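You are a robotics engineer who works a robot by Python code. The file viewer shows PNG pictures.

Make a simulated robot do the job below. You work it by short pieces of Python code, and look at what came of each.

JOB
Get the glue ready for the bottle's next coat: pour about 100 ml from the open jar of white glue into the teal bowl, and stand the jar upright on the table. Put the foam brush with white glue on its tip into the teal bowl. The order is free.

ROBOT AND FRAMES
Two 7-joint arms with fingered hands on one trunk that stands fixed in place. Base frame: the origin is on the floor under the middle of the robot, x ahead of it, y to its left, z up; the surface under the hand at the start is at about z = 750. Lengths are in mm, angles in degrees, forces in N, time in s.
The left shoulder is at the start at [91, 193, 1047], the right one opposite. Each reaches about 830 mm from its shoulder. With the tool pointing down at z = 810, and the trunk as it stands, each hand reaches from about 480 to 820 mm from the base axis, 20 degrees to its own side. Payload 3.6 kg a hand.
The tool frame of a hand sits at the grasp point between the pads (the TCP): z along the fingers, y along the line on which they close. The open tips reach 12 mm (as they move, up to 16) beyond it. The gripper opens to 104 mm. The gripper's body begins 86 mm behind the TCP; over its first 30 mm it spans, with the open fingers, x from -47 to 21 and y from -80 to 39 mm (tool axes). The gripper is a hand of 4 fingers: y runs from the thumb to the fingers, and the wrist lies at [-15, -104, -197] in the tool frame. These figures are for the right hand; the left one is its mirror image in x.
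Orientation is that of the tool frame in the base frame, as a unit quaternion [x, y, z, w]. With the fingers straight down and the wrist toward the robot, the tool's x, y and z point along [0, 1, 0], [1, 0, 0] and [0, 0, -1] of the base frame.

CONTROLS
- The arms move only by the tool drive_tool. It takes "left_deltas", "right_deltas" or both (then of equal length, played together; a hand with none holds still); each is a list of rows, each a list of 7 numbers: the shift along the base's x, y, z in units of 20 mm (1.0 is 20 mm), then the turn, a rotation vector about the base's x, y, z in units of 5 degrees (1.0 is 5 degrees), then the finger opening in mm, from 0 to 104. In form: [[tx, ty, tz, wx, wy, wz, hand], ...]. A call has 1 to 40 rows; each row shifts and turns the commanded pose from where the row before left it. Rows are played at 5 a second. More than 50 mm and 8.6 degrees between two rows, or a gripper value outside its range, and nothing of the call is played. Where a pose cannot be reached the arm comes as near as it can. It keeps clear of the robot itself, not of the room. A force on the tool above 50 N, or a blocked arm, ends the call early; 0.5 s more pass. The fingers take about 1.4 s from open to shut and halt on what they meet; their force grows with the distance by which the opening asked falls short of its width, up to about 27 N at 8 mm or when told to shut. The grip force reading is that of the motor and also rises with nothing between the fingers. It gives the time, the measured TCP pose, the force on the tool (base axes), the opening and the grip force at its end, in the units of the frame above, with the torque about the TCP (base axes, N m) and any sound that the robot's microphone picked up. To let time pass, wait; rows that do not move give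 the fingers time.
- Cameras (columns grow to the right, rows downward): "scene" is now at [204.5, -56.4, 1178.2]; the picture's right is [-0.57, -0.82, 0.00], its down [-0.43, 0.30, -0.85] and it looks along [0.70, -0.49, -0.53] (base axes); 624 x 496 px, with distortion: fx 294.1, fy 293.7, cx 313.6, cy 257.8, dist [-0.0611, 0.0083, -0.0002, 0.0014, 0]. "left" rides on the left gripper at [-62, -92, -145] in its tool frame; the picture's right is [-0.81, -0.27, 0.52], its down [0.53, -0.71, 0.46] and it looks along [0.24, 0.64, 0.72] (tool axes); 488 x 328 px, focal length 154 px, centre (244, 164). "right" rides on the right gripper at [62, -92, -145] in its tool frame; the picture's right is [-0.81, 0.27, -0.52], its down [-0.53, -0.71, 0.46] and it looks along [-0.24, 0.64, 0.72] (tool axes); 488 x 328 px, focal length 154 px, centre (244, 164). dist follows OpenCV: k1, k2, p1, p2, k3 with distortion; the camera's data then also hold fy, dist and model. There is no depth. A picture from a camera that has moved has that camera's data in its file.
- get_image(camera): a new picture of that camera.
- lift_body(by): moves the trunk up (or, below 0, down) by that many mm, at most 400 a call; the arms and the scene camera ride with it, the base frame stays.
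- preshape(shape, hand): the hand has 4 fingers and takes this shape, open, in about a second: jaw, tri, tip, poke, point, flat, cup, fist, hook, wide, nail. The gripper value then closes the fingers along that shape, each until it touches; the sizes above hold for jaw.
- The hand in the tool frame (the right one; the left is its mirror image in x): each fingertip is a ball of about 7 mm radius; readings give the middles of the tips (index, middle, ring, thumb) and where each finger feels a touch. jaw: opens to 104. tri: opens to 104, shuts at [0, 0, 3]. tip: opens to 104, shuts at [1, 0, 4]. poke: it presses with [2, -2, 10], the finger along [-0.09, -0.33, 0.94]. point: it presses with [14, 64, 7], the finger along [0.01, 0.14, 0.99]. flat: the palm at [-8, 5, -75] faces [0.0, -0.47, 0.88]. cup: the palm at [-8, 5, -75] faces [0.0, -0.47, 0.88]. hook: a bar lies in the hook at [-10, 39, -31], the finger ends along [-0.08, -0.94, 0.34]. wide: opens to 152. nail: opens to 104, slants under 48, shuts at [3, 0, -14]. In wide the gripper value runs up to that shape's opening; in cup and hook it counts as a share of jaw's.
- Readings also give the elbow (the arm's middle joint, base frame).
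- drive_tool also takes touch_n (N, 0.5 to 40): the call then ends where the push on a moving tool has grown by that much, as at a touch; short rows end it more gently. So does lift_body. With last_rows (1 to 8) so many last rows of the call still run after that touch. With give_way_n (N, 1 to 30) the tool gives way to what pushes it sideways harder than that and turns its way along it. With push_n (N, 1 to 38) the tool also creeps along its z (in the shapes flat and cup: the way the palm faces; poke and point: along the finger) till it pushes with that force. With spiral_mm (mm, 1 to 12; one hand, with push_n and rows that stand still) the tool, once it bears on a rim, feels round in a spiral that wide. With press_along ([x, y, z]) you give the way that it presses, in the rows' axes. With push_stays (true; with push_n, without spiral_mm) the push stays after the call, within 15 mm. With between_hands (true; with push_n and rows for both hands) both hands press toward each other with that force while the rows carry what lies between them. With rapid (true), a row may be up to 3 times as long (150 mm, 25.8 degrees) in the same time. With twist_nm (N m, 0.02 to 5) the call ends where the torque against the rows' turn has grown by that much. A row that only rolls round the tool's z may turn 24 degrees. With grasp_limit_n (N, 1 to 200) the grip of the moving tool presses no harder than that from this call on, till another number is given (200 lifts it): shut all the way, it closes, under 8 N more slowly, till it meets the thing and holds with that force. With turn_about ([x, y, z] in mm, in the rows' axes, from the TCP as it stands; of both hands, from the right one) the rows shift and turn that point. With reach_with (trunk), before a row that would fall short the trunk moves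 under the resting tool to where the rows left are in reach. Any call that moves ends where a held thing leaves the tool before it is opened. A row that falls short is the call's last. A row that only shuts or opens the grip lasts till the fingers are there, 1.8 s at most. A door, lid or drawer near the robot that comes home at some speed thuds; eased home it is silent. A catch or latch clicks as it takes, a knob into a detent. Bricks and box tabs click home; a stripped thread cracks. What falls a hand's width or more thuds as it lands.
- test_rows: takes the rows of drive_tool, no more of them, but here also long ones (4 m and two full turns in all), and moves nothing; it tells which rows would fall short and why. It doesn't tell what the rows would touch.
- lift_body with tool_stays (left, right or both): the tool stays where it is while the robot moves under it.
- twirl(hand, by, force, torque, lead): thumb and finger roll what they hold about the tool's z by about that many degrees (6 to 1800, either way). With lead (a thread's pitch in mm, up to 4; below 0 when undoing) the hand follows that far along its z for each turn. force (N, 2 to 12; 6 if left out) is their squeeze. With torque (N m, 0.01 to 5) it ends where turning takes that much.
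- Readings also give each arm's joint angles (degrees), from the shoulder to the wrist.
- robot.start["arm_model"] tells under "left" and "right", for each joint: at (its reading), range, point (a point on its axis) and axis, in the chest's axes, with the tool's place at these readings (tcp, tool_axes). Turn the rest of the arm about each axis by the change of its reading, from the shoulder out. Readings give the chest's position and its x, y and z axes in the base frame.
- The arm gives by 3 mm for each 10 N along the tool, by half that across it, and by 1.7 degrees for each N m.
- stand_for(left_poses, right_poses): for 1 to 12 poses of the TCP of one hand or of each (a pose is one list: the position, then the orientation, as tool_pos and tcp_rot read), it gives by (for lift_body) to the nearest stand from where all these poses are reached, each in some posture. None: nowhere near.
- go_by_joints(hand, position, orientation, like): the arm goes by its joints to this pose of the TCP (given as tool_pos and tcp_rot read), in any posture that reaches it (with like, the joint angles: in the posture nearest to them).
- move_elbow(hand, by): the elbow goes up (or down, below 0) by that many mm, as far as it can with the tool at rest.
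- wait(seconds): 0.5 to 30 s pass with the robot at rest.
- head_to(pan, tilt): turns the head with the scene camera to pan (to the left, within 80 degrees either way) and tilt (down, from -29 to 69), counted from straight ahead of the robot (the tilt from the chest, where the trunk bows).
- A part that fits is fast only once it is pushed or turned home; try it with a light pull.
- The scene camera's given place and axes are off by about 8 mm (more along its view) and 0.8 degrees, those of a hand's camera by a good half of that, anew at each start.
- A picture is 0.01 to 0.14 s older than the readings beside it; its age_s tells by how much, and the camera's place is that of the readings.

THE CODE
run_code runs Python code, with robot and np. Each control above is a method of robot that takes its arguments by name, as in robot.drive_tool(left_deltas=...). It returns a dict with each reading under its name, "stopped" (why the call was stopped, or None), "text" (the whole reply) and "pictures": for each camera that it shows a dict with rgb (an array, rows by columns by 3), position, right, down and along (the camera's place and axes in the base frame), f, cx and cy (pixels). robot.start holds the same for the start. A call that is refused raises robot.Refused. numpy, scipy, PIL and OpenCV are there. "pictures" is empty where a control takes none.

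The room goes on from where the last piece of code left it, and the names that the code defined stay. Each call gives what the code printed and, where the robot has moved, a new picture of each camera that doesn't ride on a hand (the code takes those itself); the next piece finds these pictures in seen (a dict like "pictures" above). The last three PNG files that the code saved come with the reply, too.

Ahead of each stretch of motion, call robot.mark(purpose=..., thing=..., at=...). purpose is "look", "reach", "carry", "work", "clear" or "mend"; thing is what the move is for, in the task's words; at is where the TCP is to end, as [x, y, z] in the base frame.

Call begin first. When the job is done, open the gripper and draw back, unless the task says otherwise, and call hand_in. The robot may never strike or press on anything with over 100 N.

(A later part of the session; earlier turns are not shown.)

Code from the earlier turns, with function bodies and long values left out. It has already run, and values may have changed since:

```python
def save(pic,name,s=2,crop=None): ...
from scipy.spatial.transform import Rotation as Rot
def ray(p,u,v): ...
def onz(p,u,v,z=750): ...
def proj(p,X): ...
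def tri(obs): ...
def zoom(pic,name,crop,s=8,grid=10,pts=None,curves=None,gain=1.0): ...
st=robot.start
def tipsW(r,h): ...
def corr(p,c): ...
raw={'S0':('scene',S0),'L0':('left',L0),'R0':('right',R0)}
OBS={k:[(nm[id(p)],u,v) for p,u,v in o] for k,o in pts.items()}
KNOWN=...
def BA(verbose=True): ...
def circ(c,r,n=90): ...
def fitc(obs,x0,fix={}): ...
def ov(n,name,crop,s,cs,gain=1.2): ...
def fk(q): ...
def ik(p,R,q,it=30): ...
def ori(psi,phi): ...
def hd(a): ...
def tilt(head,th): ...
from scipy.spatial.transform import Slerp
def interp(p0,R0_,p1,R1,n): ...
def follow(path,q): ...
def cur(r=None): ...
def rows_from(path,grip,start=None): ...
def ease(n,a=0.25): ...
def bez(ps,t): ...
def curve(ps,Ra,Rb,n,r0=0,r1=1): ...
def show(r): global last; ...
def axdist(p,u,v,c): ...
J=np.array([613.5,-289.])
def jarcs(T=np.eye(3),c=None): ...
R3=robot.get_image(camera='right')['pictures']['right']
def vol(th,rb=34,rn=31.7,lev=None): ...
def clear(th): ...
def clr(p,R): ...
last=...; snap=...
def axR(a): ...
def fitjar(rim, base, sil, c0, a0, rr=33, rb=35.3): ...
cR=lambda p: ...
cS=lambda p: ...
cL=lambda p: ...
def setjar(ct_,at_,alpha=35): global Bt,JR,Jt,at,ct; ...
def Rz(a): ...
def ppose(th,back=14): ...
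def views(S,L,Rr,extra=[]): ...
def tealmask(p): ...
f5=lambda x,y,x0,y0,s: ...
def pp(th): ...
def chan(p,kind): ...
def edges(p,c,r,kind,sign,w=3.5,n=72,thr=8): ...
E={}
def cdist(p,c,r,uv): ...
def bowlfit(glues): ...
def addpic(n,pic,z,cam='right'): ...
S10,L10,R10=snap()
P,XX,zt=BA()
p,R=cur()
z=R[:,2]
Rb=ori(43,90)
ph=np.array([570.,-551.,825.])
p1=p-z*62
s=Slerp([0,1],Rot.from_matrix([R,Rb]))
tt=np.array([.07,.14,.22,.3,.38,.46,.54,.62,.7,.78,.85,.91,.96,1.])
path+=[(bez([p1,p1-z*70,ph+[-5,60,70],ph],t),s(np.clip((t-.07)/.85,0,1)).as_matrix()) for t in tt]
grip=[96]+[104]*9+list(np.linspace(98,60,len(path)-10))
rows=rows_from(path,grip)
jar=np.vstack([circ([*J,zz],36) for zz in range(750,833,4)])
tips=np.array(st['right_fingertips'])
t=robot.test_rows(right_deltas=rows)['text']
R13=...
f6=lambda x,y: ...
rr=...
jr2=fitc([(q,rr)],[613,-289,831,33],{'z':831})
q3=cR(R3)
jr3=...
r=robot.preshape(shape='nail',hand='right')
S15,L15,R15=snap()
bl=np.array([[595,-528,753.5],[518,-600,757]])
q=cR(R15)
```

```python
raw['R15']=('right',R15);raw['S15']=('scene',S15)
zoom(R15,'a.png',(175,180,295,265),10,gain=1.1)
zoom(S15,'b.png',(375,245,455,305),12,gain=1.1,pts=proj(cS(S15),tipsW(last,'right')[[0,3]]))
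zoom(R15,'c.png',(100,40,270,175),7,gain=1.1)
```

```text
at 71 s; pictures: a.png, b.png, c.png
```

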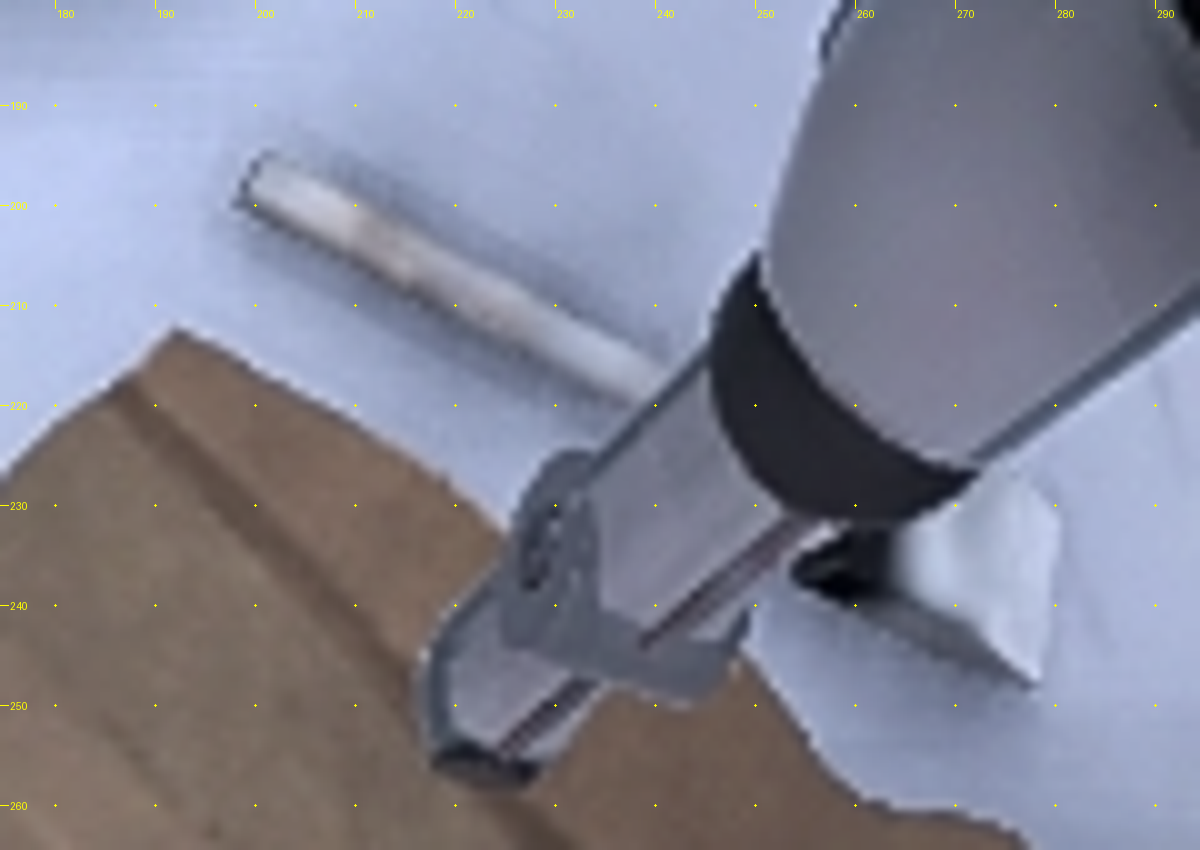

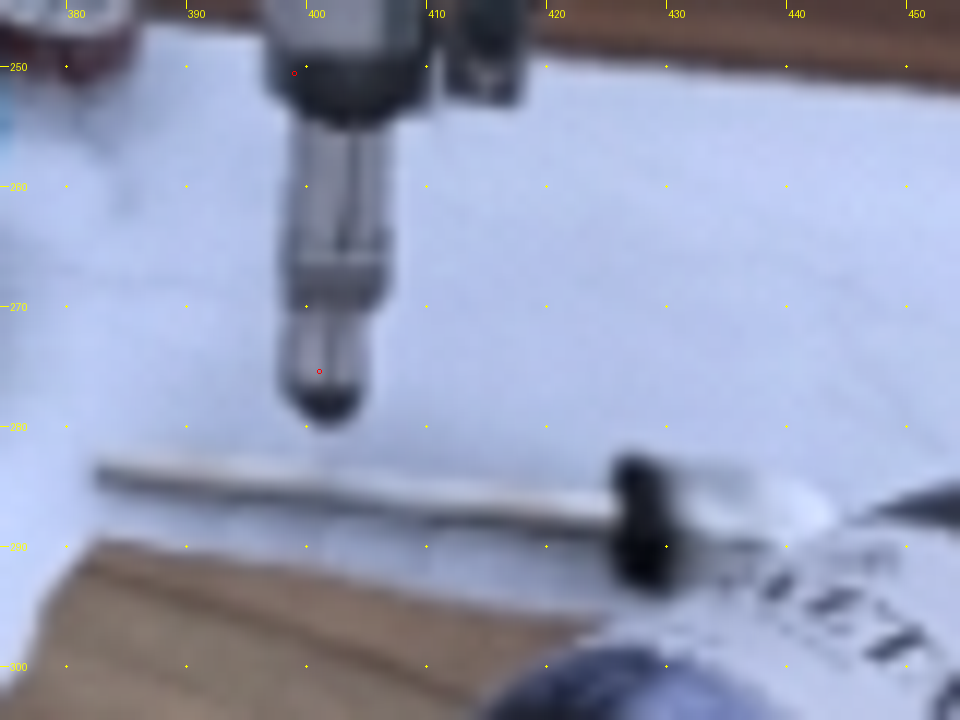

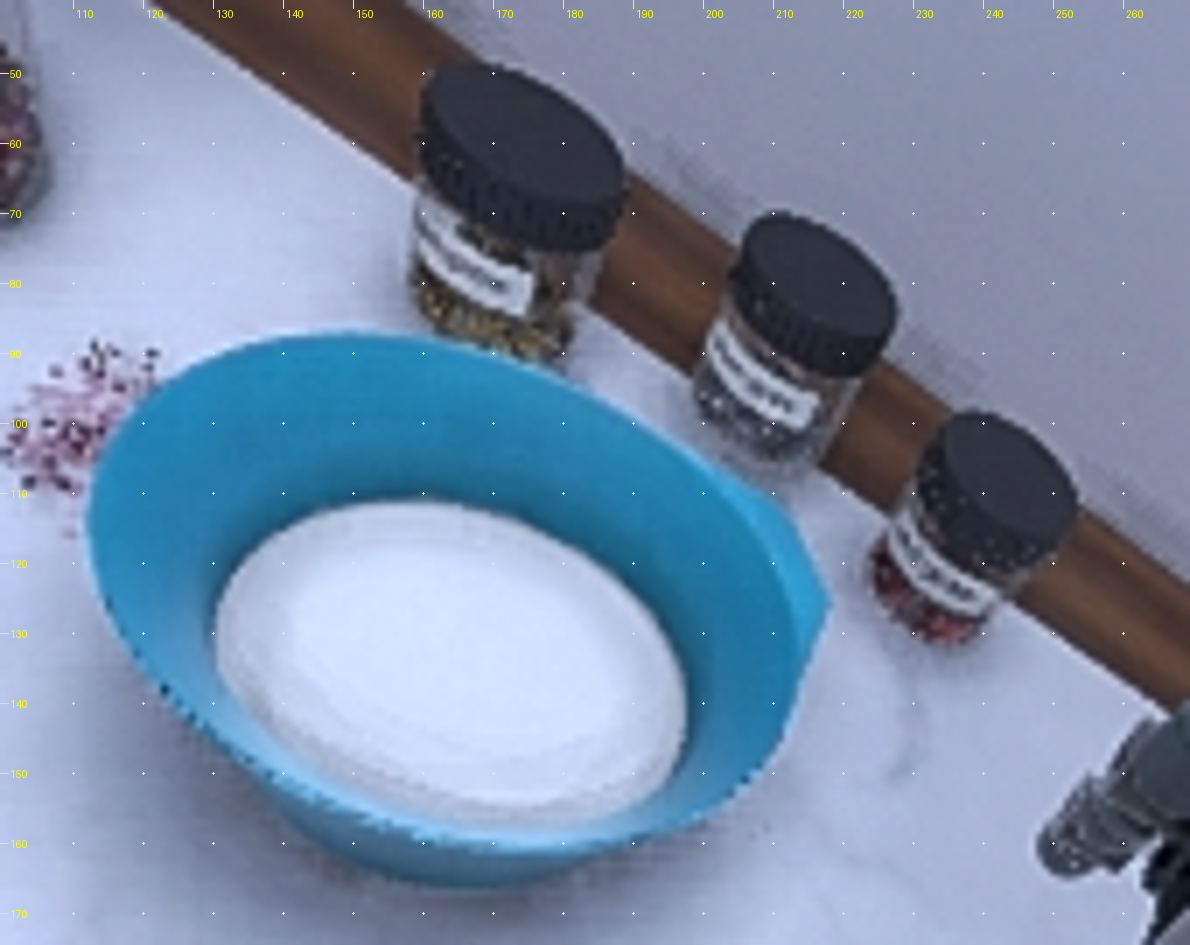

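```python
OBS['brushend']+=[('R15',199.8,197.6),('S15',382.3,283.4)];OBS['bagc2']+=[('R15',192,212.2),('S15',382.7,289.3)]
OBS['foamneck'].append(('S15',426,287.5))
OBS['s1'].append(('R15',174,58.5));OBS['s2'].append(('R15',216.3,79.3));OBS['s3'].append(('R15',243,107.5))
KNOWN.append(('S15',tipsW(last,'right')[3],401.5,276,1.0))
ZT0=(750,1.5)
P,XX,zt=BA()
q=P['R15']
A=onz(q,199.8,197.6,zt+3.8);B_=onz(q,239,218.3,zt+6.3);print(A,B_,np.degrees(np.arctan2(*(A-B_)[1::-1])))
print('width',np.linalg.norm(onz(q,221.5,206,755)-onz(q,219,210.6,755)),'tip',onz(q,278,248,757),onz(q,281,231,757))
# handle line from planes of R15 and R3
def plane(p,a,b):
    o,d1=ray(p,*a);_,d2=ray(p,*b);n=np.cross(d1,d2);n/=np.linalg.norm(n);return n,n@o
pl=[plane(q,(199.8,197.6),(239,218.3)),plane(P['R3'],(381.7,120.4),(487,98)),plane(P['S15'],(382.3,283.4),(425,287.5))]
for s_ in (0,30,60,100):
    c0=A-hd(43)*s_;M=np.array([n for n,d in pl]+[hd(43)]);bb=np.array([d for n,d in pl]+[hd(43)@c0]);print(s_,np.linalg.lstsq(M,bb,rcond=None)[0].round(1))
```

```text
{'scene': array([-13.58,  -4.42,  -9.14,   0.57,   0.22,  -0.47]), 'left': array([-1.56,  0.83,  1.41,  0.13,  0.09,  0.12]), 'right': array([ 1.69, -0.75, -3.98, -0.06,  0.28,  0.02])} 750.6311222033963 18.0670794333042
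bagcorner [ 519.1 -335.2  751.1] [[-0.3, -0.2], [0.0, 0.2], [0.1, -0.2], [0.2, -0.0]]
hend2 [ 502.2 -403.9  752.8] [[0.4, 0.1], [-0.2, 0.0], [0.1, -0.1]]
bagc2 [ 578.3 -511.6  751.8] [[-0.0, 0.2], [0.3, 0.2], [0.2, 0.0], [-0.0, 0.2], [-0.1, -0.3], [-0.2, 0.2]]
brushend [ 594.7 -528.1  752.7] [[-0.2, 0.1], [0.2, 0.2], [0.3, -0.1], [0.3, -0.1], [-0.5, -0.5], [0.1, 0.2]]
matcorner [517.6 -22.1 750.2] [[-0.0, -0.1], [0.6, -0.2], [-0.4, -0.2]]
bagtip [ 328.7 -397.3  751.1] [[0.0, 0.0], [0.0, -0.0]]
jarrim [ 611.8 -289.2  831.5] [[1.0, 0.4], [-0.2, -0.3], [0.5, -0.3], [-0.2, 0.2]]
lid [ 535.9 -133.8  761.8] [[0.2, 0.0], [-0.3, 0.0], [-0.0, -0.0]]
glid [ 851.7 -416.9  829.1] [[0.2, -0.1], [-0.0, 0.2], [0.5, 0.1], [-0.3, 0.2]]
s1 [ 822.1 -546.1  806.2] [[-0.2, -0.4], [-0.3, -0.4], [-0.5, 0.0], [1.1, 0.8], [-0.1, 0.1]]
s2 [ 794.2 -617.8  804.8] [[0.0, -0.3], [-0.3, 0.2], [0.1, 0.2]]
s3 [ 728.7 -651.7  803.5] [[0.1, -0.1], [-0.2, 0.1], [0.1, 0.0]]
foamneck [ 517.8 -599.8  756.9] [[-0.0, -0.1], [0.0, -0.1], [-0.1, 0.2]]
[[-0.7, 0.5], [-1.1, 0.1], [0.2, -1.8], [0.6, -0.4], [-0.8, -0.2], [-1.1, -0.3], [-0.1, -0.2], [-0.3, 0.1], [-0.9, -0.8], [-0.1, 0.2], [-0.5, -0.3]]
[ 593.47597276 -527.86055841  754.4311222 ] [ 542.93446105 -574.30889269  756.9311222 ] 42.58343042937914
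width 8.265927491912317 tip [ 473.83402092 -621.01652577  757.        ] [ 491.96501403 -643.58749087  757.        ]
0 [ 593.8 -528.2  753.4]
30 [ 571.7 -548.5  754.5]
60 [ 549.6 -568.8  755.5]
100 [ 520.2 -595.9  757. ]
at 71 s; pictures: none, as the robot has not moved
```

```python
Hc=np.array([571.7,-548.6,754.5]);Rb=ori(42.7,90)
p,R=cur();tgt=np.array([*Hc[:2],768.])-Rb[:,0]*2.5
path=curve([p,tgt+[0,0,20],tgt],R,Rb,7)
r=robot.drive_tool(right_deltas=rows_from(path,np.linspace(88,20,7)));show(r)
S16,L16,R16=snap();tw=tipsW(last,'right');print(tw.round(1),(tw[0]+tw[3])/2)
hl=np.array([[593.8,-528.2,753.4],[520.2,-595.9,757]])
q=cR(R16);zoom(q,'a.png',(170,140,320,270),7,grid=0,pts=proj(q,tw[[0,3]]),curves=[proj(q,hl)],gain=1.2)
q=cS(S16);zoom(q,'b.png',(370,245,455,310),11,grid=0,pts=proj(q,tw[[0,3]]),curves=[proj(q,hl)],gain=1.1)
```

```text
rows 7 max mm 10.8 deg 0.0
{'stopped': None, 'time': 73.2, 'right_tool_pos': [571.8, -550.7, 770.0], 'right_tcp_rot': [0.931, 0.366, 0.001, -0.001], 'right_wrist_force': [-0.3, -0.1, -0.3], 'right_ft_torque': [0.02, 0.01, 0.0], 'right_grip_width': 30.5, 'right_finger_force': 0.0, 'right_shape': 'nail', 'right_fingertips': [[1.6, 19.8, -14.5], [-9.4, -3.9, -46.4], [-25.0, -6.4, -56.4], [1.5, -18.9, -14.9]], 'right_joint angles': [91.9, 71.7, -60.8, 78.7, 49.1, -64.0, 60.7], 'right_elbow': [198.6, -480.5, 997.0], 'chest position': [73.2, 0.2, 1061.4]}
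["right joints allow a turn about the tool's z of: [80.0, -80.0]"]
[[ 586.4 -564.1  784.5]
 [ 562.2 -554.4  816.4]
 [ 549.1 -563.2  826.3]
 [ 560.  -535.9  784.9]] [ 573.22488456 -550.01207917  784.70345092]
at 73 s; pictures: scene, a.png, b.png
```

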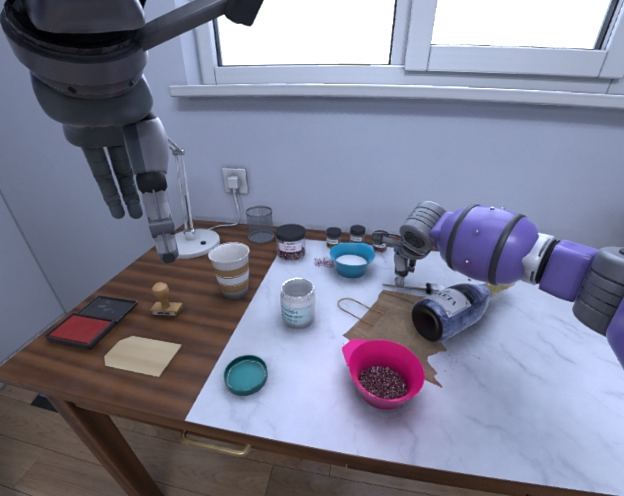

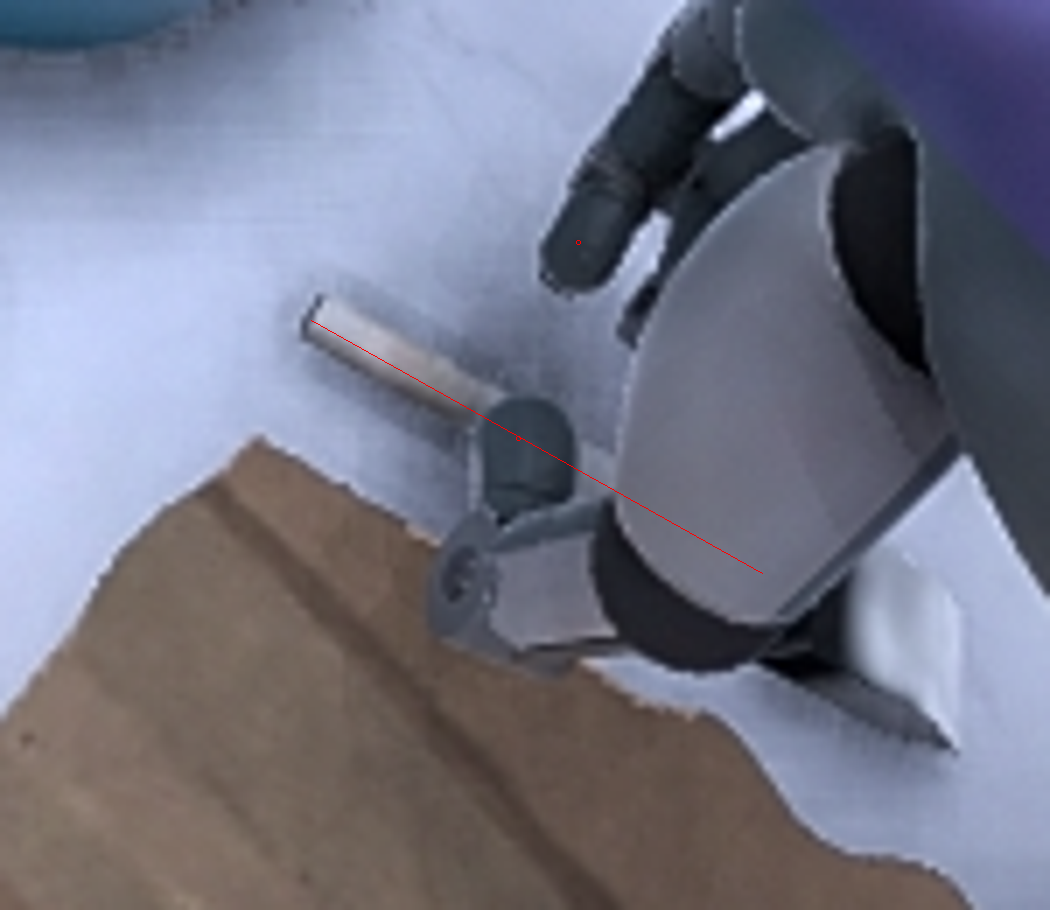

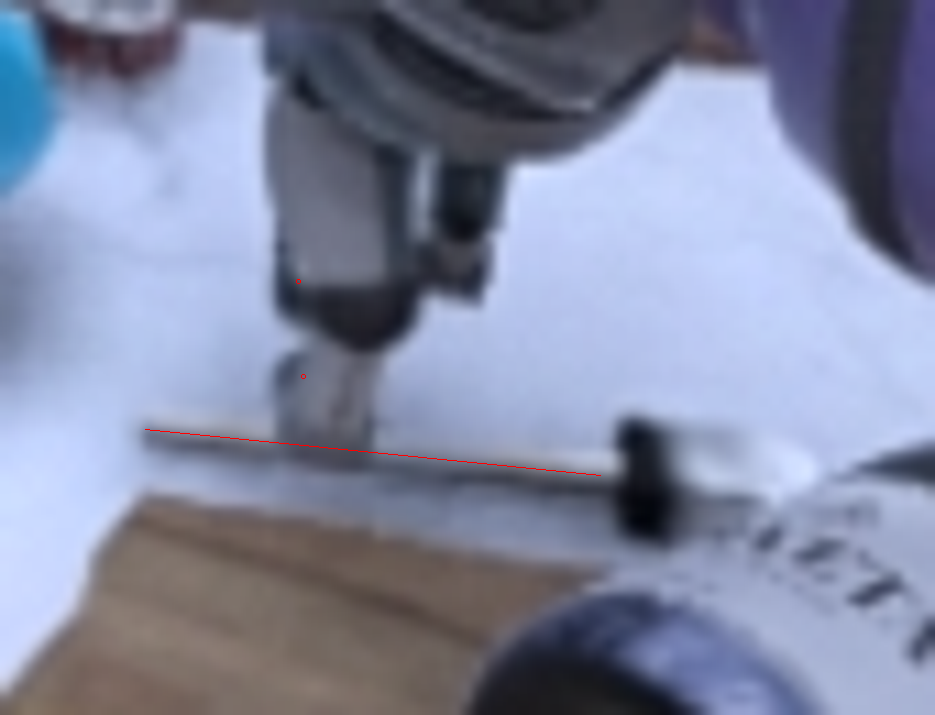

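```python
p,R=cur();sh=-Rb[:,1]*1.3
path=[(p+sh*min(1,(i+1)/3)-[0,0,d],Rb) for i,d in enumerate([5,10,15,19,22,24,25.5,27,28.5,30,31.5])]
r=robot.drive_tool(right_deltas=rows_from(path,19),touch_n=2.5);show(r)
S17,L17,R17=snap();tw=tipsW(last,'right');print(tw.round(1),(tw[0]+tw[3])/2)
q=cR(R17);zoom(q,'a.png',(170,140,320,270),7,grid=0,pts=proj(q,tw[[0,3]]),curves=[proj(q,hl)],gain=1.2)
```

```text
rows 11 max mm 5.0 deg 0.3
{'stopped': "stopped in row 10 (right hand): the force on the tool changed by as much as was asked; the commanded pose now lies on the row's line, as far along as the tool got", 'time': 75.8, 'right_tool_pos': [569.3, -550.1, 743.2], 'right_tcp_rot': [0.93, 0.367, -0.001, 0.003], 'right_wrist_force': [0.2, 0.1, 1.9], 'right_ft_torque': [-0.02, -0.04, -0.02], 'right_grip_width': 17.9, 'right_finger_force': 0.0, 'right_shape': 'nail', 'right_fingertips': [[3.0, 16.5, -13.0], [-9.4, -3.9, -46.4], [-25.3, -7.2, -55.5], [1.7, -17.3, -15.4]], 'right_touch': [[6.2, 12.3, -6.2], None, None, None], 'right_joint angles': [92.0, 71.0, -64.9, 77.7, 48.0, -60.8, 63.3], 'right_elbow': [203.5, -477.1, 987.9], 'chest position': [74.6, 0.3, 1059.7]}
["right joints allow a turn about the tool's z of: [70.0, -80.0]", "stopped in row 10 (right hand): the force on the tool changed by as much as was asked; the commanded pose now lies on the row's line, as far along as the tool got"]
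[[ 582.8 -560.   756.3]
 [ 559.8 -553.4  789.6]
 [ 545.9 -561.8  798.8]
 [ 558.7 -536.2  758.5]] [ 570.73868476 -548.11332044  757.38822718]
at 76 s; pictures: scene, a.png
```

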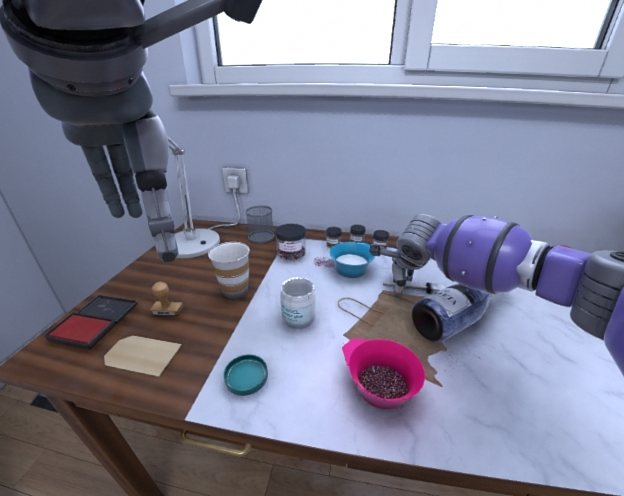

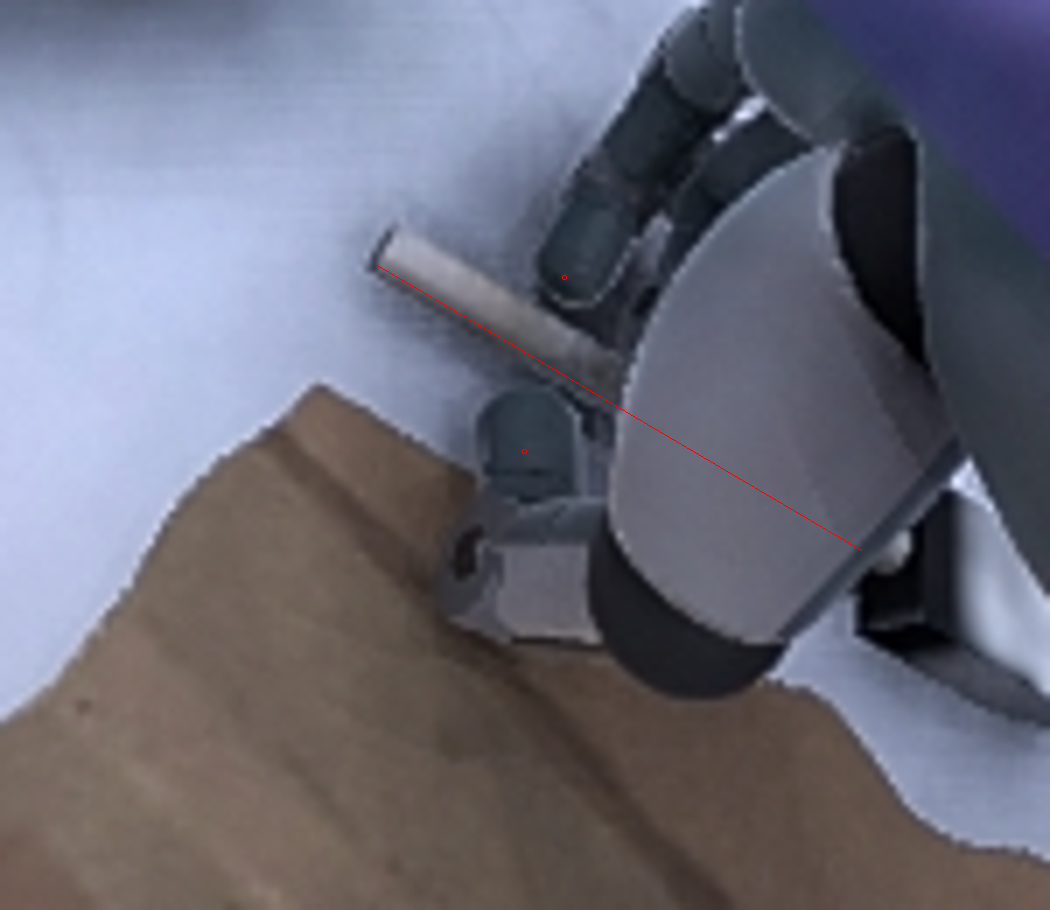

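```python
r=robot.drive_tool(right_deltas=[[0,0,0,0,0,0,0]],grasp_limit_n=6,push_n=3);show(r)
S18,L18,R18=snap();tw=tipsW(last,'right');print(tw.round(1),(tw[0]+tw[3])/2)
q=cR(R18);zoom(q,'a.png',(190,140,340,270),7,grid=0,pts=proj(q,tw[[0,3]]),curves=[proj(q,hl)],gain=1.2)
```

```text
{'stopped': None, 'time': 77.3, 'right_tool_pos': [569.9, -549.8, 742.1], 'right_tcp_rot': [0.93, 0.367, -0.001, 0.003], 'right_wrist_force': [-0.5, -0.2, 1.2], 'right_ft_torque': [0.0, -0.01, -0.01], 'right_grip_width': 5.6, 'right_finger_force': 6.1, 'right_shape': 'nail', 'right_fingertips': [[3.6, 7.8, -15.0], [-7.9, -3.9, -51.2], [-24.8, -6.0, -59.3], [2.2, -11.4, -15.3]], 'right_touch': [[4.4, 5.1, -12.6], None, None, [2.8, -5.8, -13.9]], 'right_joint angles': [91.8, 71.1, -65.0, 77.9, 48.0, -60.8, 63.5], 'right_elbow': [203.5, -477.1, 987.9], 'chest position': [74.7, 0.2, 1059.7]}
["right joints allow a turn about the tool's z of: [70.0, -80.0]"]
[[ 577.9 -552.9  757.1]
 [ 561.4 -552.   793.3]
 [ 547.7 -562.   801.5]
 [ 563.7 -539.9  757.3]] [ 570.78408152 -546.40903712  757.22918605]
at 77 s; pictures: scene, a.png
```

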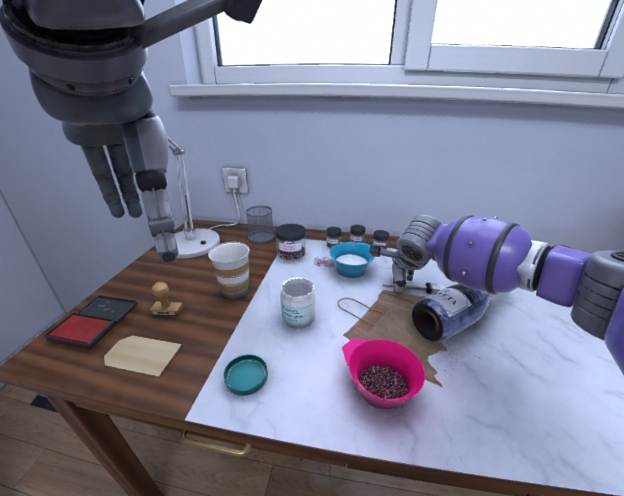

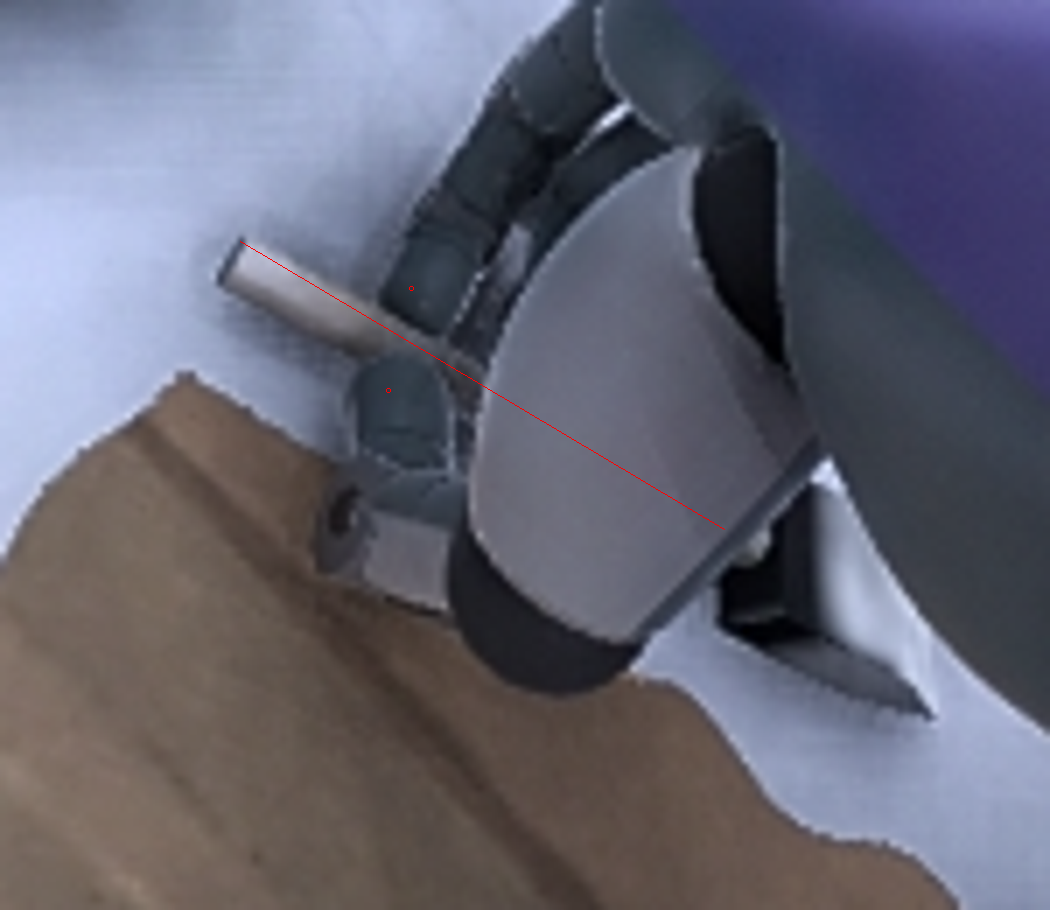

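```python
robot.mark(purpose='carry',thing='foam brush with white glue on its tip',at=[745.,-458.,805.])
rows=[[0,0,d/20,0,0,0,0] for d in (4,8,8,8,8,10,12,12,12,8)]
r=robot.drive_tool(right_deltas=rows);show(r)
S19,L19,R19=snap();tw=tipsW(last,'right');print(tw.round(1),(tw[0]+tw[3])/2)
zoom(R19,'a.png',(190,140,350,290),7,gain=1.2)
zoom(S19,'b.png',(365,215,475,310),9,gain=1.1)
```

```text
{'stopped': None, 'time': 79.7, 'right_tool_pos': [568.8, -548.8, 831.7], 'right_tcp_rot': [0.93, 0.367, -0.001, 0.002], 'right_wrist_force': [-0.9, -0.1, 0.4], 'right_ft_torque': [-0.01, 0.0, -0.01], 'right_grip_width': 3.9, 'right_finger_force': 6.2, 'right_shape': 'nail', 'right_fingertips': [[4.1, 6.7, -13.5], [-7.9, -3.2, -57.8], [-24.6, -5.1, -64.2], [2.4, -11.9, -15.1]], 'right_touch': [[4.0, 3.1, -12.7], None, None, [3.1, -6.8, -13.2]], 'right_joint angles': [99.1, 73.3, -59.3, 81.8, 51.4, -72.6, 56.9], 'right_elbow': [198.4, -480.3, 1012.5], 'chest position': [74.8, 0.1, 1059.7]}
["right joints allow a turn about the tool's z of: [80.0, -80.0]"]
[[ 576.4 -550.8  845.2]
 [ 560.9 -551.6  889.5]
 [ 547.4 -561.6  896. ]
 [ 562.4 -538.4  846.8]] [ 569.40422401 -544.61756693  845.9812698 ]
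at 80 s; pictures: scene, a.png, b.png
```

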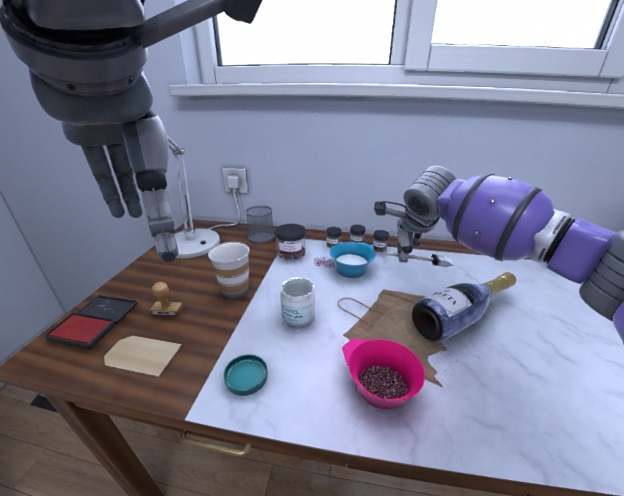

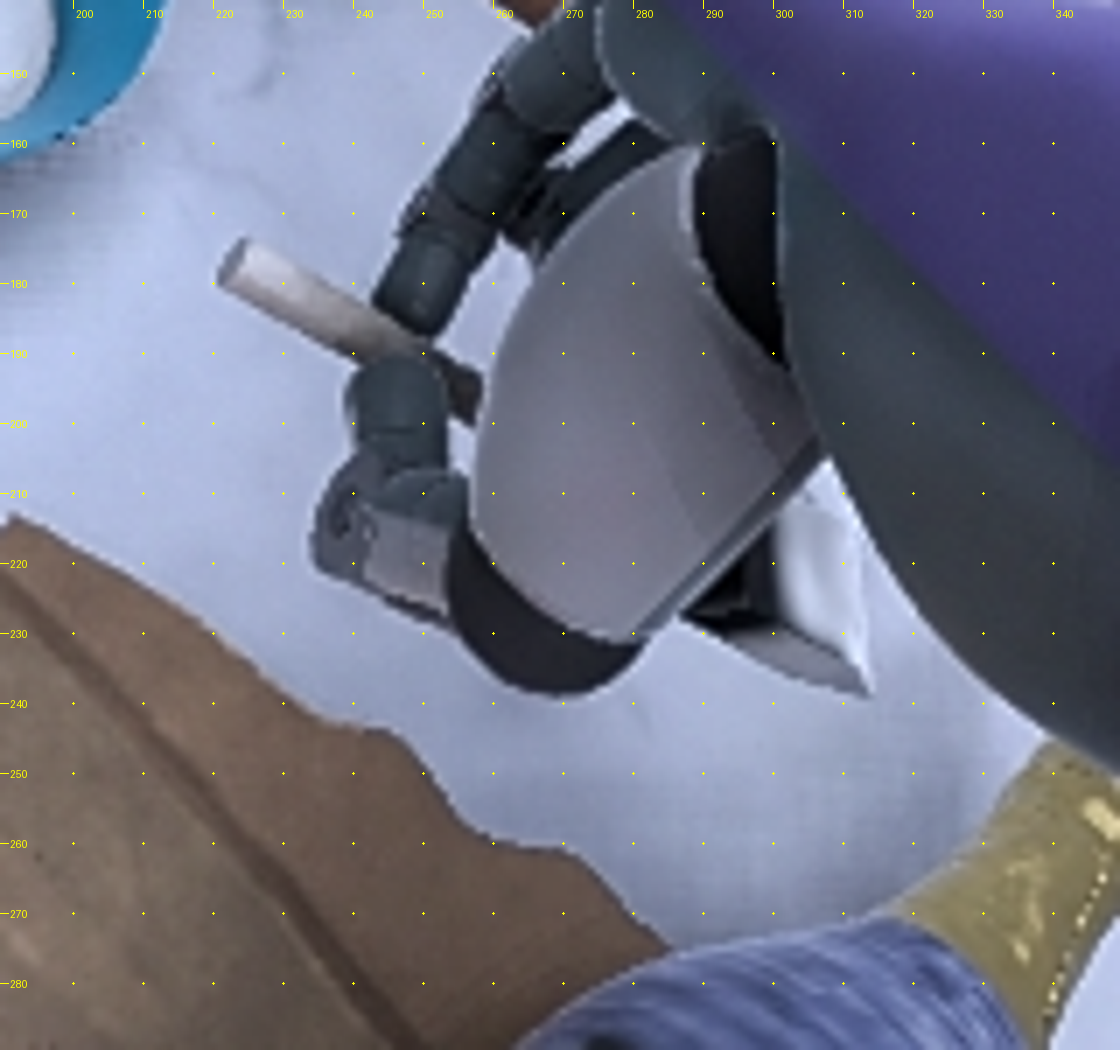

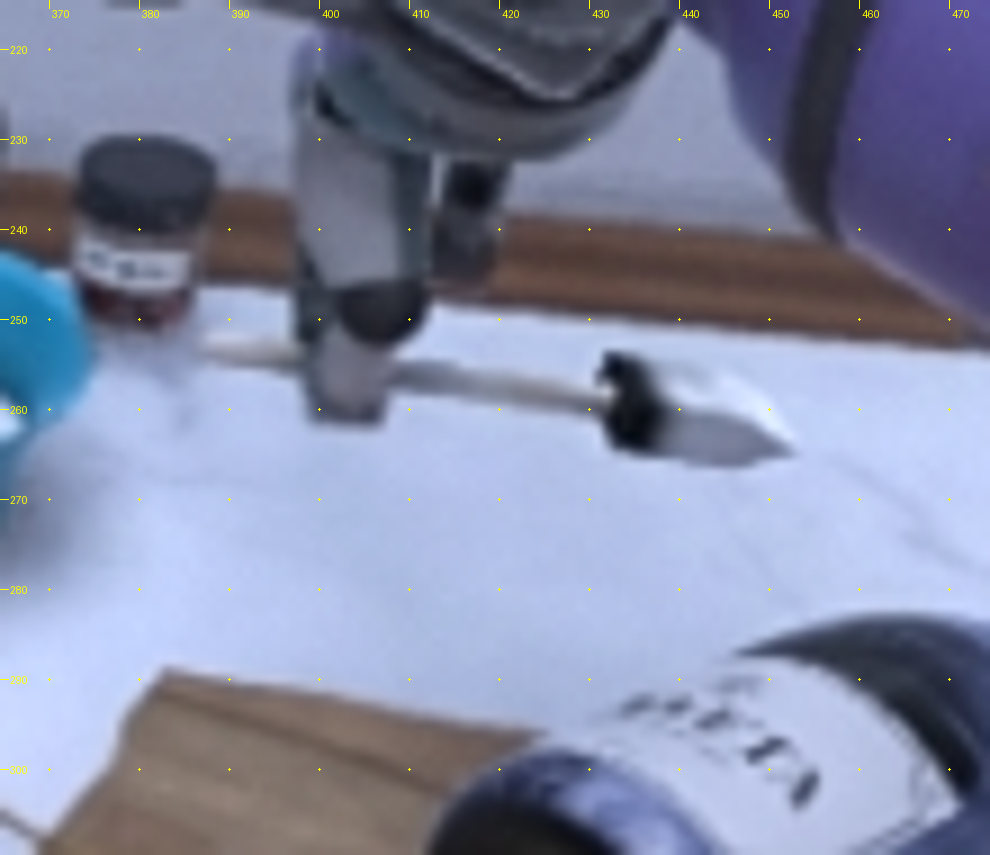

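```python
p,R=cur()
Xe,e1=tri([(cR(R19),223,176.8),(cS(S19),386.5,253.2)]);Xc,e2=tri([(cR(R19),314,238.7),(cS(S19),453,264.8)])
Xk,e3=tri([(cR(R19),286.5,228),(cS(S19),432.3,264)])
te=R.T@(Xe-p);tc=R.T@(Xc-p);print(te.round(1),tc.round(1),(R.T@(Xk-p)).round(1),e1,e2,e3)
# bowl with the latest calibration
print(fitc([(cR(R15),edges(cR(R15),[693,-507.5,801],59.5,'red',1,thr=25)[::3]),(cR(R10),E['R10','rim'][5:40:3])],[693,-507,801,59.5]))
```

```text
[ 34.4  -3.4 -12.3] [-114.9   -7.8   -4.1] [-68.6 -13.1  -2.6] [array([-1.2, -0.4]), array([ 0.6, -0.1])] [array([-0.7,  0.1]), array([ 0.3, -0.3])] [array([-0.3,  0. ]), array([ 0.1, -0.1])]
(array([ 692.7, -506.6,  801.5,   59.9]), 0.64)
at 80 s; pictures: none, as the robot has not moved
```

```python
Bw=np.array([692.8,-507.])
tt_=np.array([-114.,5.5,-4.]);te=np.array([34.4,-3.4,-12.3]);dB=(te-tt_)/np.linalg.norm(te-tt_)
HB=43
def bpose(slope,tipz,tipr=-30):
    xw=hd(HB)*np.cos(np.radians(slope))+[0,0,np.sin(np.radians(slope))];yw=hd(HB-90);W=np.stack([xw,yw,np.cross(xw,yw)],1)
    yt=np.array([0,1.,0]);yt-=dB*(yt@dB);yt/=np.linalg.norm(yt);T=np.stack([dB,yt,np.cross(dB,yt)],1)
    R=W@T.T;return np.array([*Bw,tipz])+hd(HB)*tipr-R@tt_,R
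pf,Rf=bpose(31,754.5);print(pf.round(1),Rf.round(2))
p,R=cur();pe=pf+[0,0,13]
path=curve([p,p+[40,30,40],pe+[0,0,135],pe+[0,0,70],pe],R,Rf,20,0.05,0.75)
rimc=circ([*Bw,802],59.5,180)
def bclr(p,R):
    S=np.array([tt_+dB*s+[0,y,0] for s in np.arange(0,45,3) for y in(-14,0,14)]+[tt_+dB*s for s in np.arange(45,150,2)])@R.T+p
    return np.linalg.norm(S[:,None]-rimc[None],axis=2).min().round(1)
print([(tuple((b@tt_+a).round()),bclr(a,b)) for a,b in path],bclr(pf,Rf))
rows=rows_from(path,0);t=robot.test_rows(right_deltas=rows+[[0,0,-0.65,0,0,0,0]])['text'];print(t)
```

```text
[ 746.9 -458.3  804.2] [[ 0.69  0.64  0.34]
 [ 0.56 -0.76  0.32]
 [ 0.47 -0.03 -0.88]]
[((492.0, -628.0, 839.0), 59.7), ((498.0, -625.0, 844.0), 60.0), ((506.0, -620.0, 848.0), 62.4), ((517.0, -612.0, 853.0), 68.4), ((533.0, -603.0, 859.0), 77.0), ((552.0, -593.0, 865.0), 83.2), ((571.0, -582.0, 869.0), 85.9), ((589.0, -573.0, 872.0), 84.0), ((606.0, -563.0, 872.0), 79.5), ((622.0, -555.0, 869.0), 71.3), ((635.0, -547.0, 863.0), 61.7), ((647.0, -541.0, 854.0), 52.0), ((656.0, -535.0, 843.0), 41.9), ((664.0, -531.0, 828.0), 32.4), ((668.0, -529.0, 816.0), 26.7), ((670.0, -528.0, 802.0), 24.9), ((671.0, -528.0, 790.0), 28.3), ((671.0, -527.0, 780.0), 27.3), ((671.0, -527.0, 772.0), 20.7), ((671.0, -527.0, 768.0), 16.5)] 5.4
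rows 20 max mm 23.5 deg 2.5
every row is in reach
right fingertips at the last pose, as now bent (base frame): [[750.0, -466.0, 818.0], [721.0, -480.0, 852.0], [706.0, -490.0, 851.0], [737.0, -453.0, 819.0]]
at 80 s; pictures: scene
```

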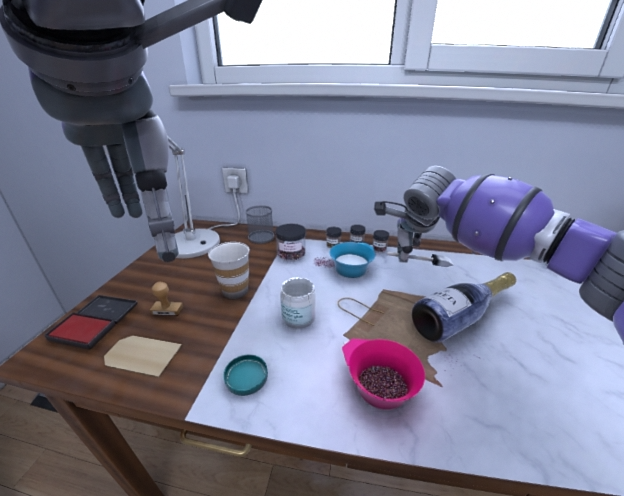

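```python
pe=pf+[0,0,22]
path=curve([p,p+[40,30,35],pe+[0,0,115],pe+[0,0,60],pe],R,Rf,20,0.05,0.75);print(min(bclr(*c) for c in path))
robot.mark(purpose='carry',thing='foam brush with white glue on its tip',at=[float(x) for x in pf.round()])
r=robot.drive_tool(right_deltas=rows_from(path,0));show(r)
def bviews():
    S,L,Rr=snap();p,R=cur();bl=np.array([te,tt_,tt_+[0,14,0],tt_-[0,14,0]])@R.T+p
    bc=[circ([*Bw,801.5],59.5),bl]
    q=cR(Rr);zoom(q,'a.png',(200,150,360,290),7,curves=[proj(q,c) for c in bc],gain=1.2)
    q=cL(L);zoom(q,'b.png',(360,20,470,120),8,curves=[proj(q,c) for c in bc],gain=1.1)
    q=cS(S);zoom(q,'c.png',(305,210,395,290),10,curves=[proj(q,c) for c in bc],gain=1.1)
    return S,L,Rr
S20,L20,R20=bviews()
```

```text
24.3
rows 20 max mm 23.1 deg 2.5
{'stopped': None, 'time': 84.1, 'right_tool_pos': [747.4, -458.0, 827.3], 'right_tcp_rot': [0.914, 0.327, 0.22, -0.097], 'right_wrist_force': [0.6, -0.1, -0.3], 'right_ft_torque': [-0.01, -0.01, -0.01], 'right_grip_width': 4.9, 'right_finger_force': 5.8, 'right_shape': 'nail', 'right_fingertips': [[4.1, 6.7, -13.5], [-8.5, -2.7, -58.9], [-24.3, -3.4, -65.1], [4.1, -11.8, -15.0]], 'right_touch': [[3.8, 1.7, -12.8], None, None, [4.0, -5.7, -12.5]], 'right_joint angles': [104.3, 44.1, -50.0, 44.7, 52.2, -53.5, 56.6], 'right_elbow': [322.4, -393.2, 980.7], 'chest position': [74.0, -1.0, 1060.9]}
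["right joints allow a turn about the tool's z of: [30.0, -30.0]"]
at 84 s; pictures: scene, a.png, b.png, c.png
```

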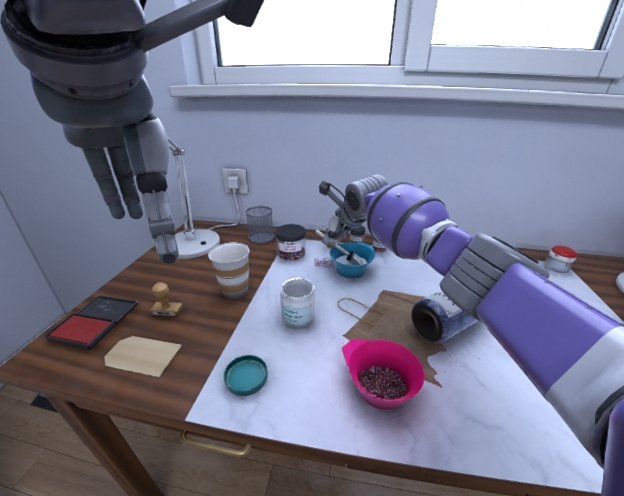

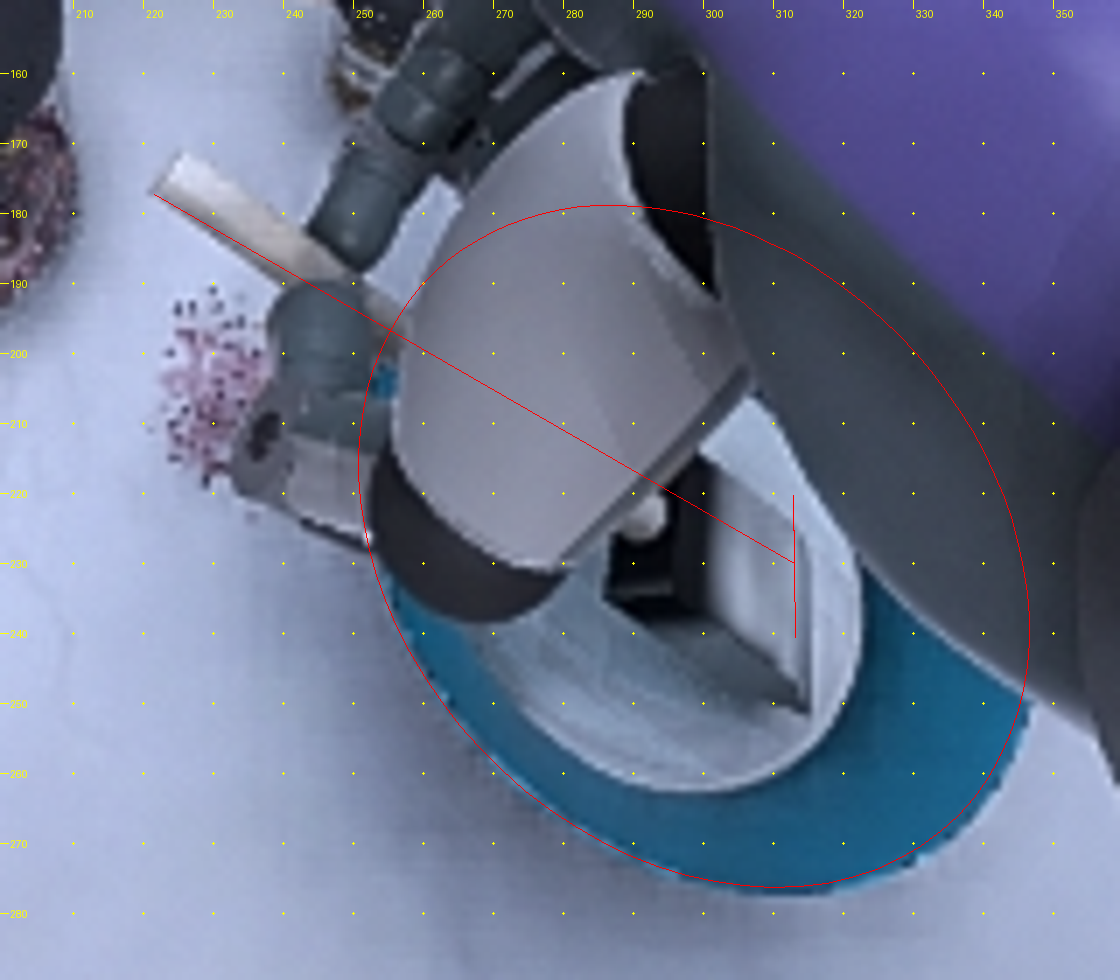

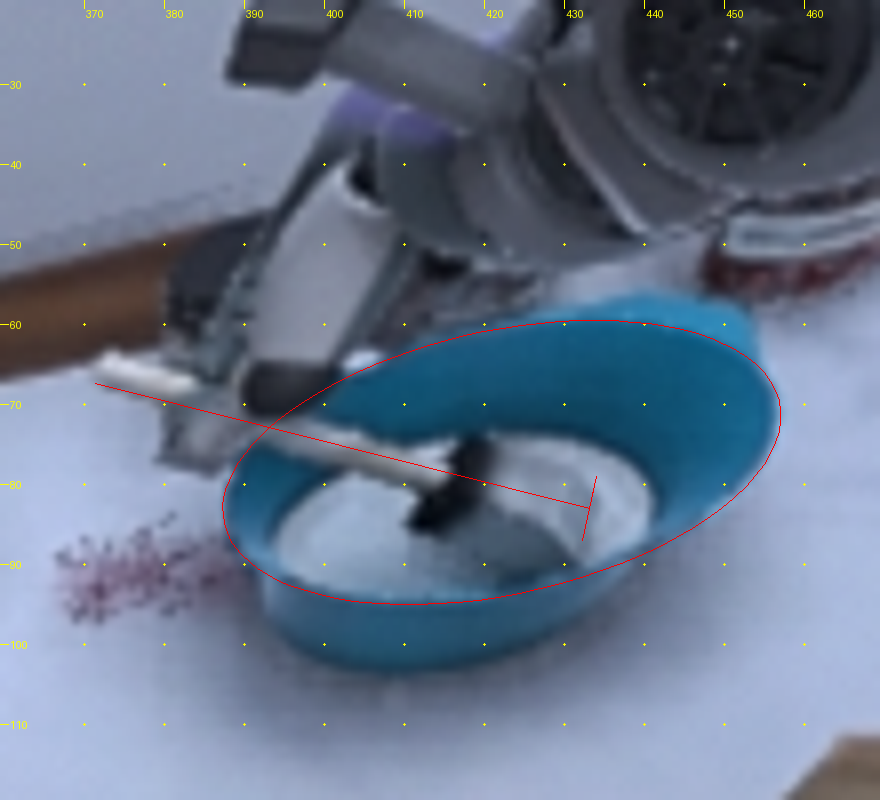

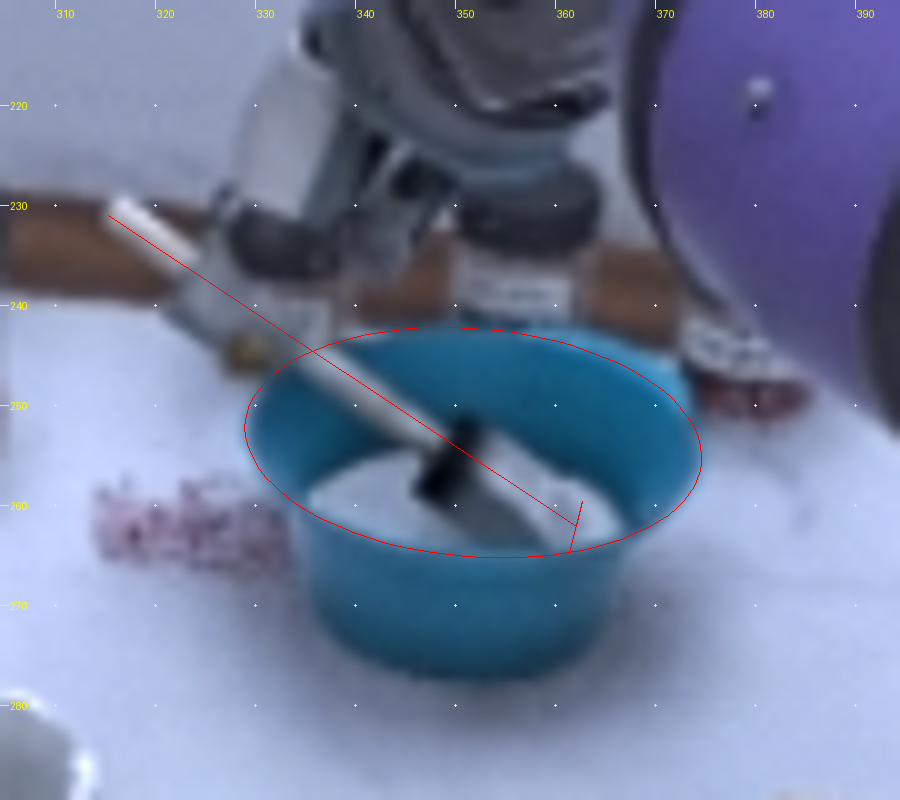

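```python
p,R=cur()
Xe,e1=tri([(cR(R20),223.3,174),(cS(S20),315.8,230),(cL(L20),372,65.3)]);Xc,e2=tri([(cR(R20),315.3,251.7),(cL(L20),432.3,90)])
Xn,e3=tri([(cR(R20),291.5,223.3),(cS(S20),348.7,254.7),(cL(L20),415,80)])
print(Xe.round(1),Xn.round(1),Xc.round(1),e1,e2,e3)
print([(R.T@(X-p)).round(1) for X in (Xe,Xn,Xc)])
d=(Xn-Xe)/np.linalg.norm(Xn-Xe);tip=Xe+d*149
loc=lambda X:np.array([(X[:2]-Bw)@hd(HB)[:2],(X[:2]-Bw)@hd(HB-90)[:2],X[2]]).round(1)
print(loc(Xe),loc(Xn),loc(tip),loc(Xc),np.degrees(np.arcsin(d[2])))
```

```text
[ 766.8 -443.3  856.4] [ 692.5 -496.8  800.2] [ 652.6 -505.9  781.9] [array([-0.2, -0.5]), array([ 0. , -0.3]), array([0.1, 0.5])] [array([-0.2,  0. ]), array([ 0.2, -0.1])] [array([ 0.2, -0.1]), array([ 0.1, -0.1]), array([-0.3,  0.2])]
[array([ 35.1,   0.2, -14.5]), array([-72. ,  -4.5,  -7.1]), array([-113.1,  -22.4,   -7.3])]
[ 97.5   3.9 856.4] [  6.7  -7.6 800.2] [-28.4 -12.1 778.4] [-28.7 -28.2 781.9] -31.55692930955877
at 84 s; pictures: none, as the robot has not moved
```

```python
te=R.T@(Xe-p);tt_=R.T@(tip+[0,0,0.8]-p);dB=(te-tt_)/np.linalg.norm(te-tt_)
HB=46
pf,Rf=bpose(30.7,754.5);print(pf.round(1),bclr(pf,Rf))
path=curve([p,(p+pf)/2+[0,0,3],pf],R,Rf,8)
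rows=rows_from(path,0)
r=robot.drive_tool(right_deltas=rows,touch_n=1.8);show(r)
S21,L21,R21=bviews()
```

```text
[ 744.6 -455.4  801.5] 4.9
rows 8 max mm 4.5 deg 1.4
{'stopped': "stopped in row 8 (right hand): the force on the tool changed by as much as was asked; the commanded pose now lies on the row's line, as far along as the tool got", 'time': 86.4, 'right_tool_pos': [745.5, -455.7, 803.5], 'right_tcp_rot': [0.89, 0.394, 0.216, -0.085], 'right_wrist_force': [-0.5, 0.5, 1.5], 'right_ft_torque': [-0.01, -0.01, 0.01], 'right_grip_width': 4.9, 'right_finger_force': 5.9, 'right_shape': 'nail', 'right_fingertips': [[4.1, 6.7, -13.5], [-8.5, -2.7, -58.9], [-24.3, -3.4, -65.1], [2.4, -12.3, -14.6]], 'right_touch': [[3.3, 2.0, -12.9], None, None, [3.2, -5.6, -13.0]], 'right_joint angles': [101.9, 45.3, -52.2, 44.4, 58.9, -47.0, 46.6], 'right_elbow': [314.8, -399.0, 973.4], 'chest position': [74.0, -0.9, 1060.5]}
["right joints allow a turn about the tool's z of: [30.0, -20.0]", "stopped in row 8 (right hand): the force on the tool changed by as much as was asked; the commanded pose now lies on the row's line, as far along as the tool got"]
at 87 s; pictures: scene, a.png, b.png, c.png
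```

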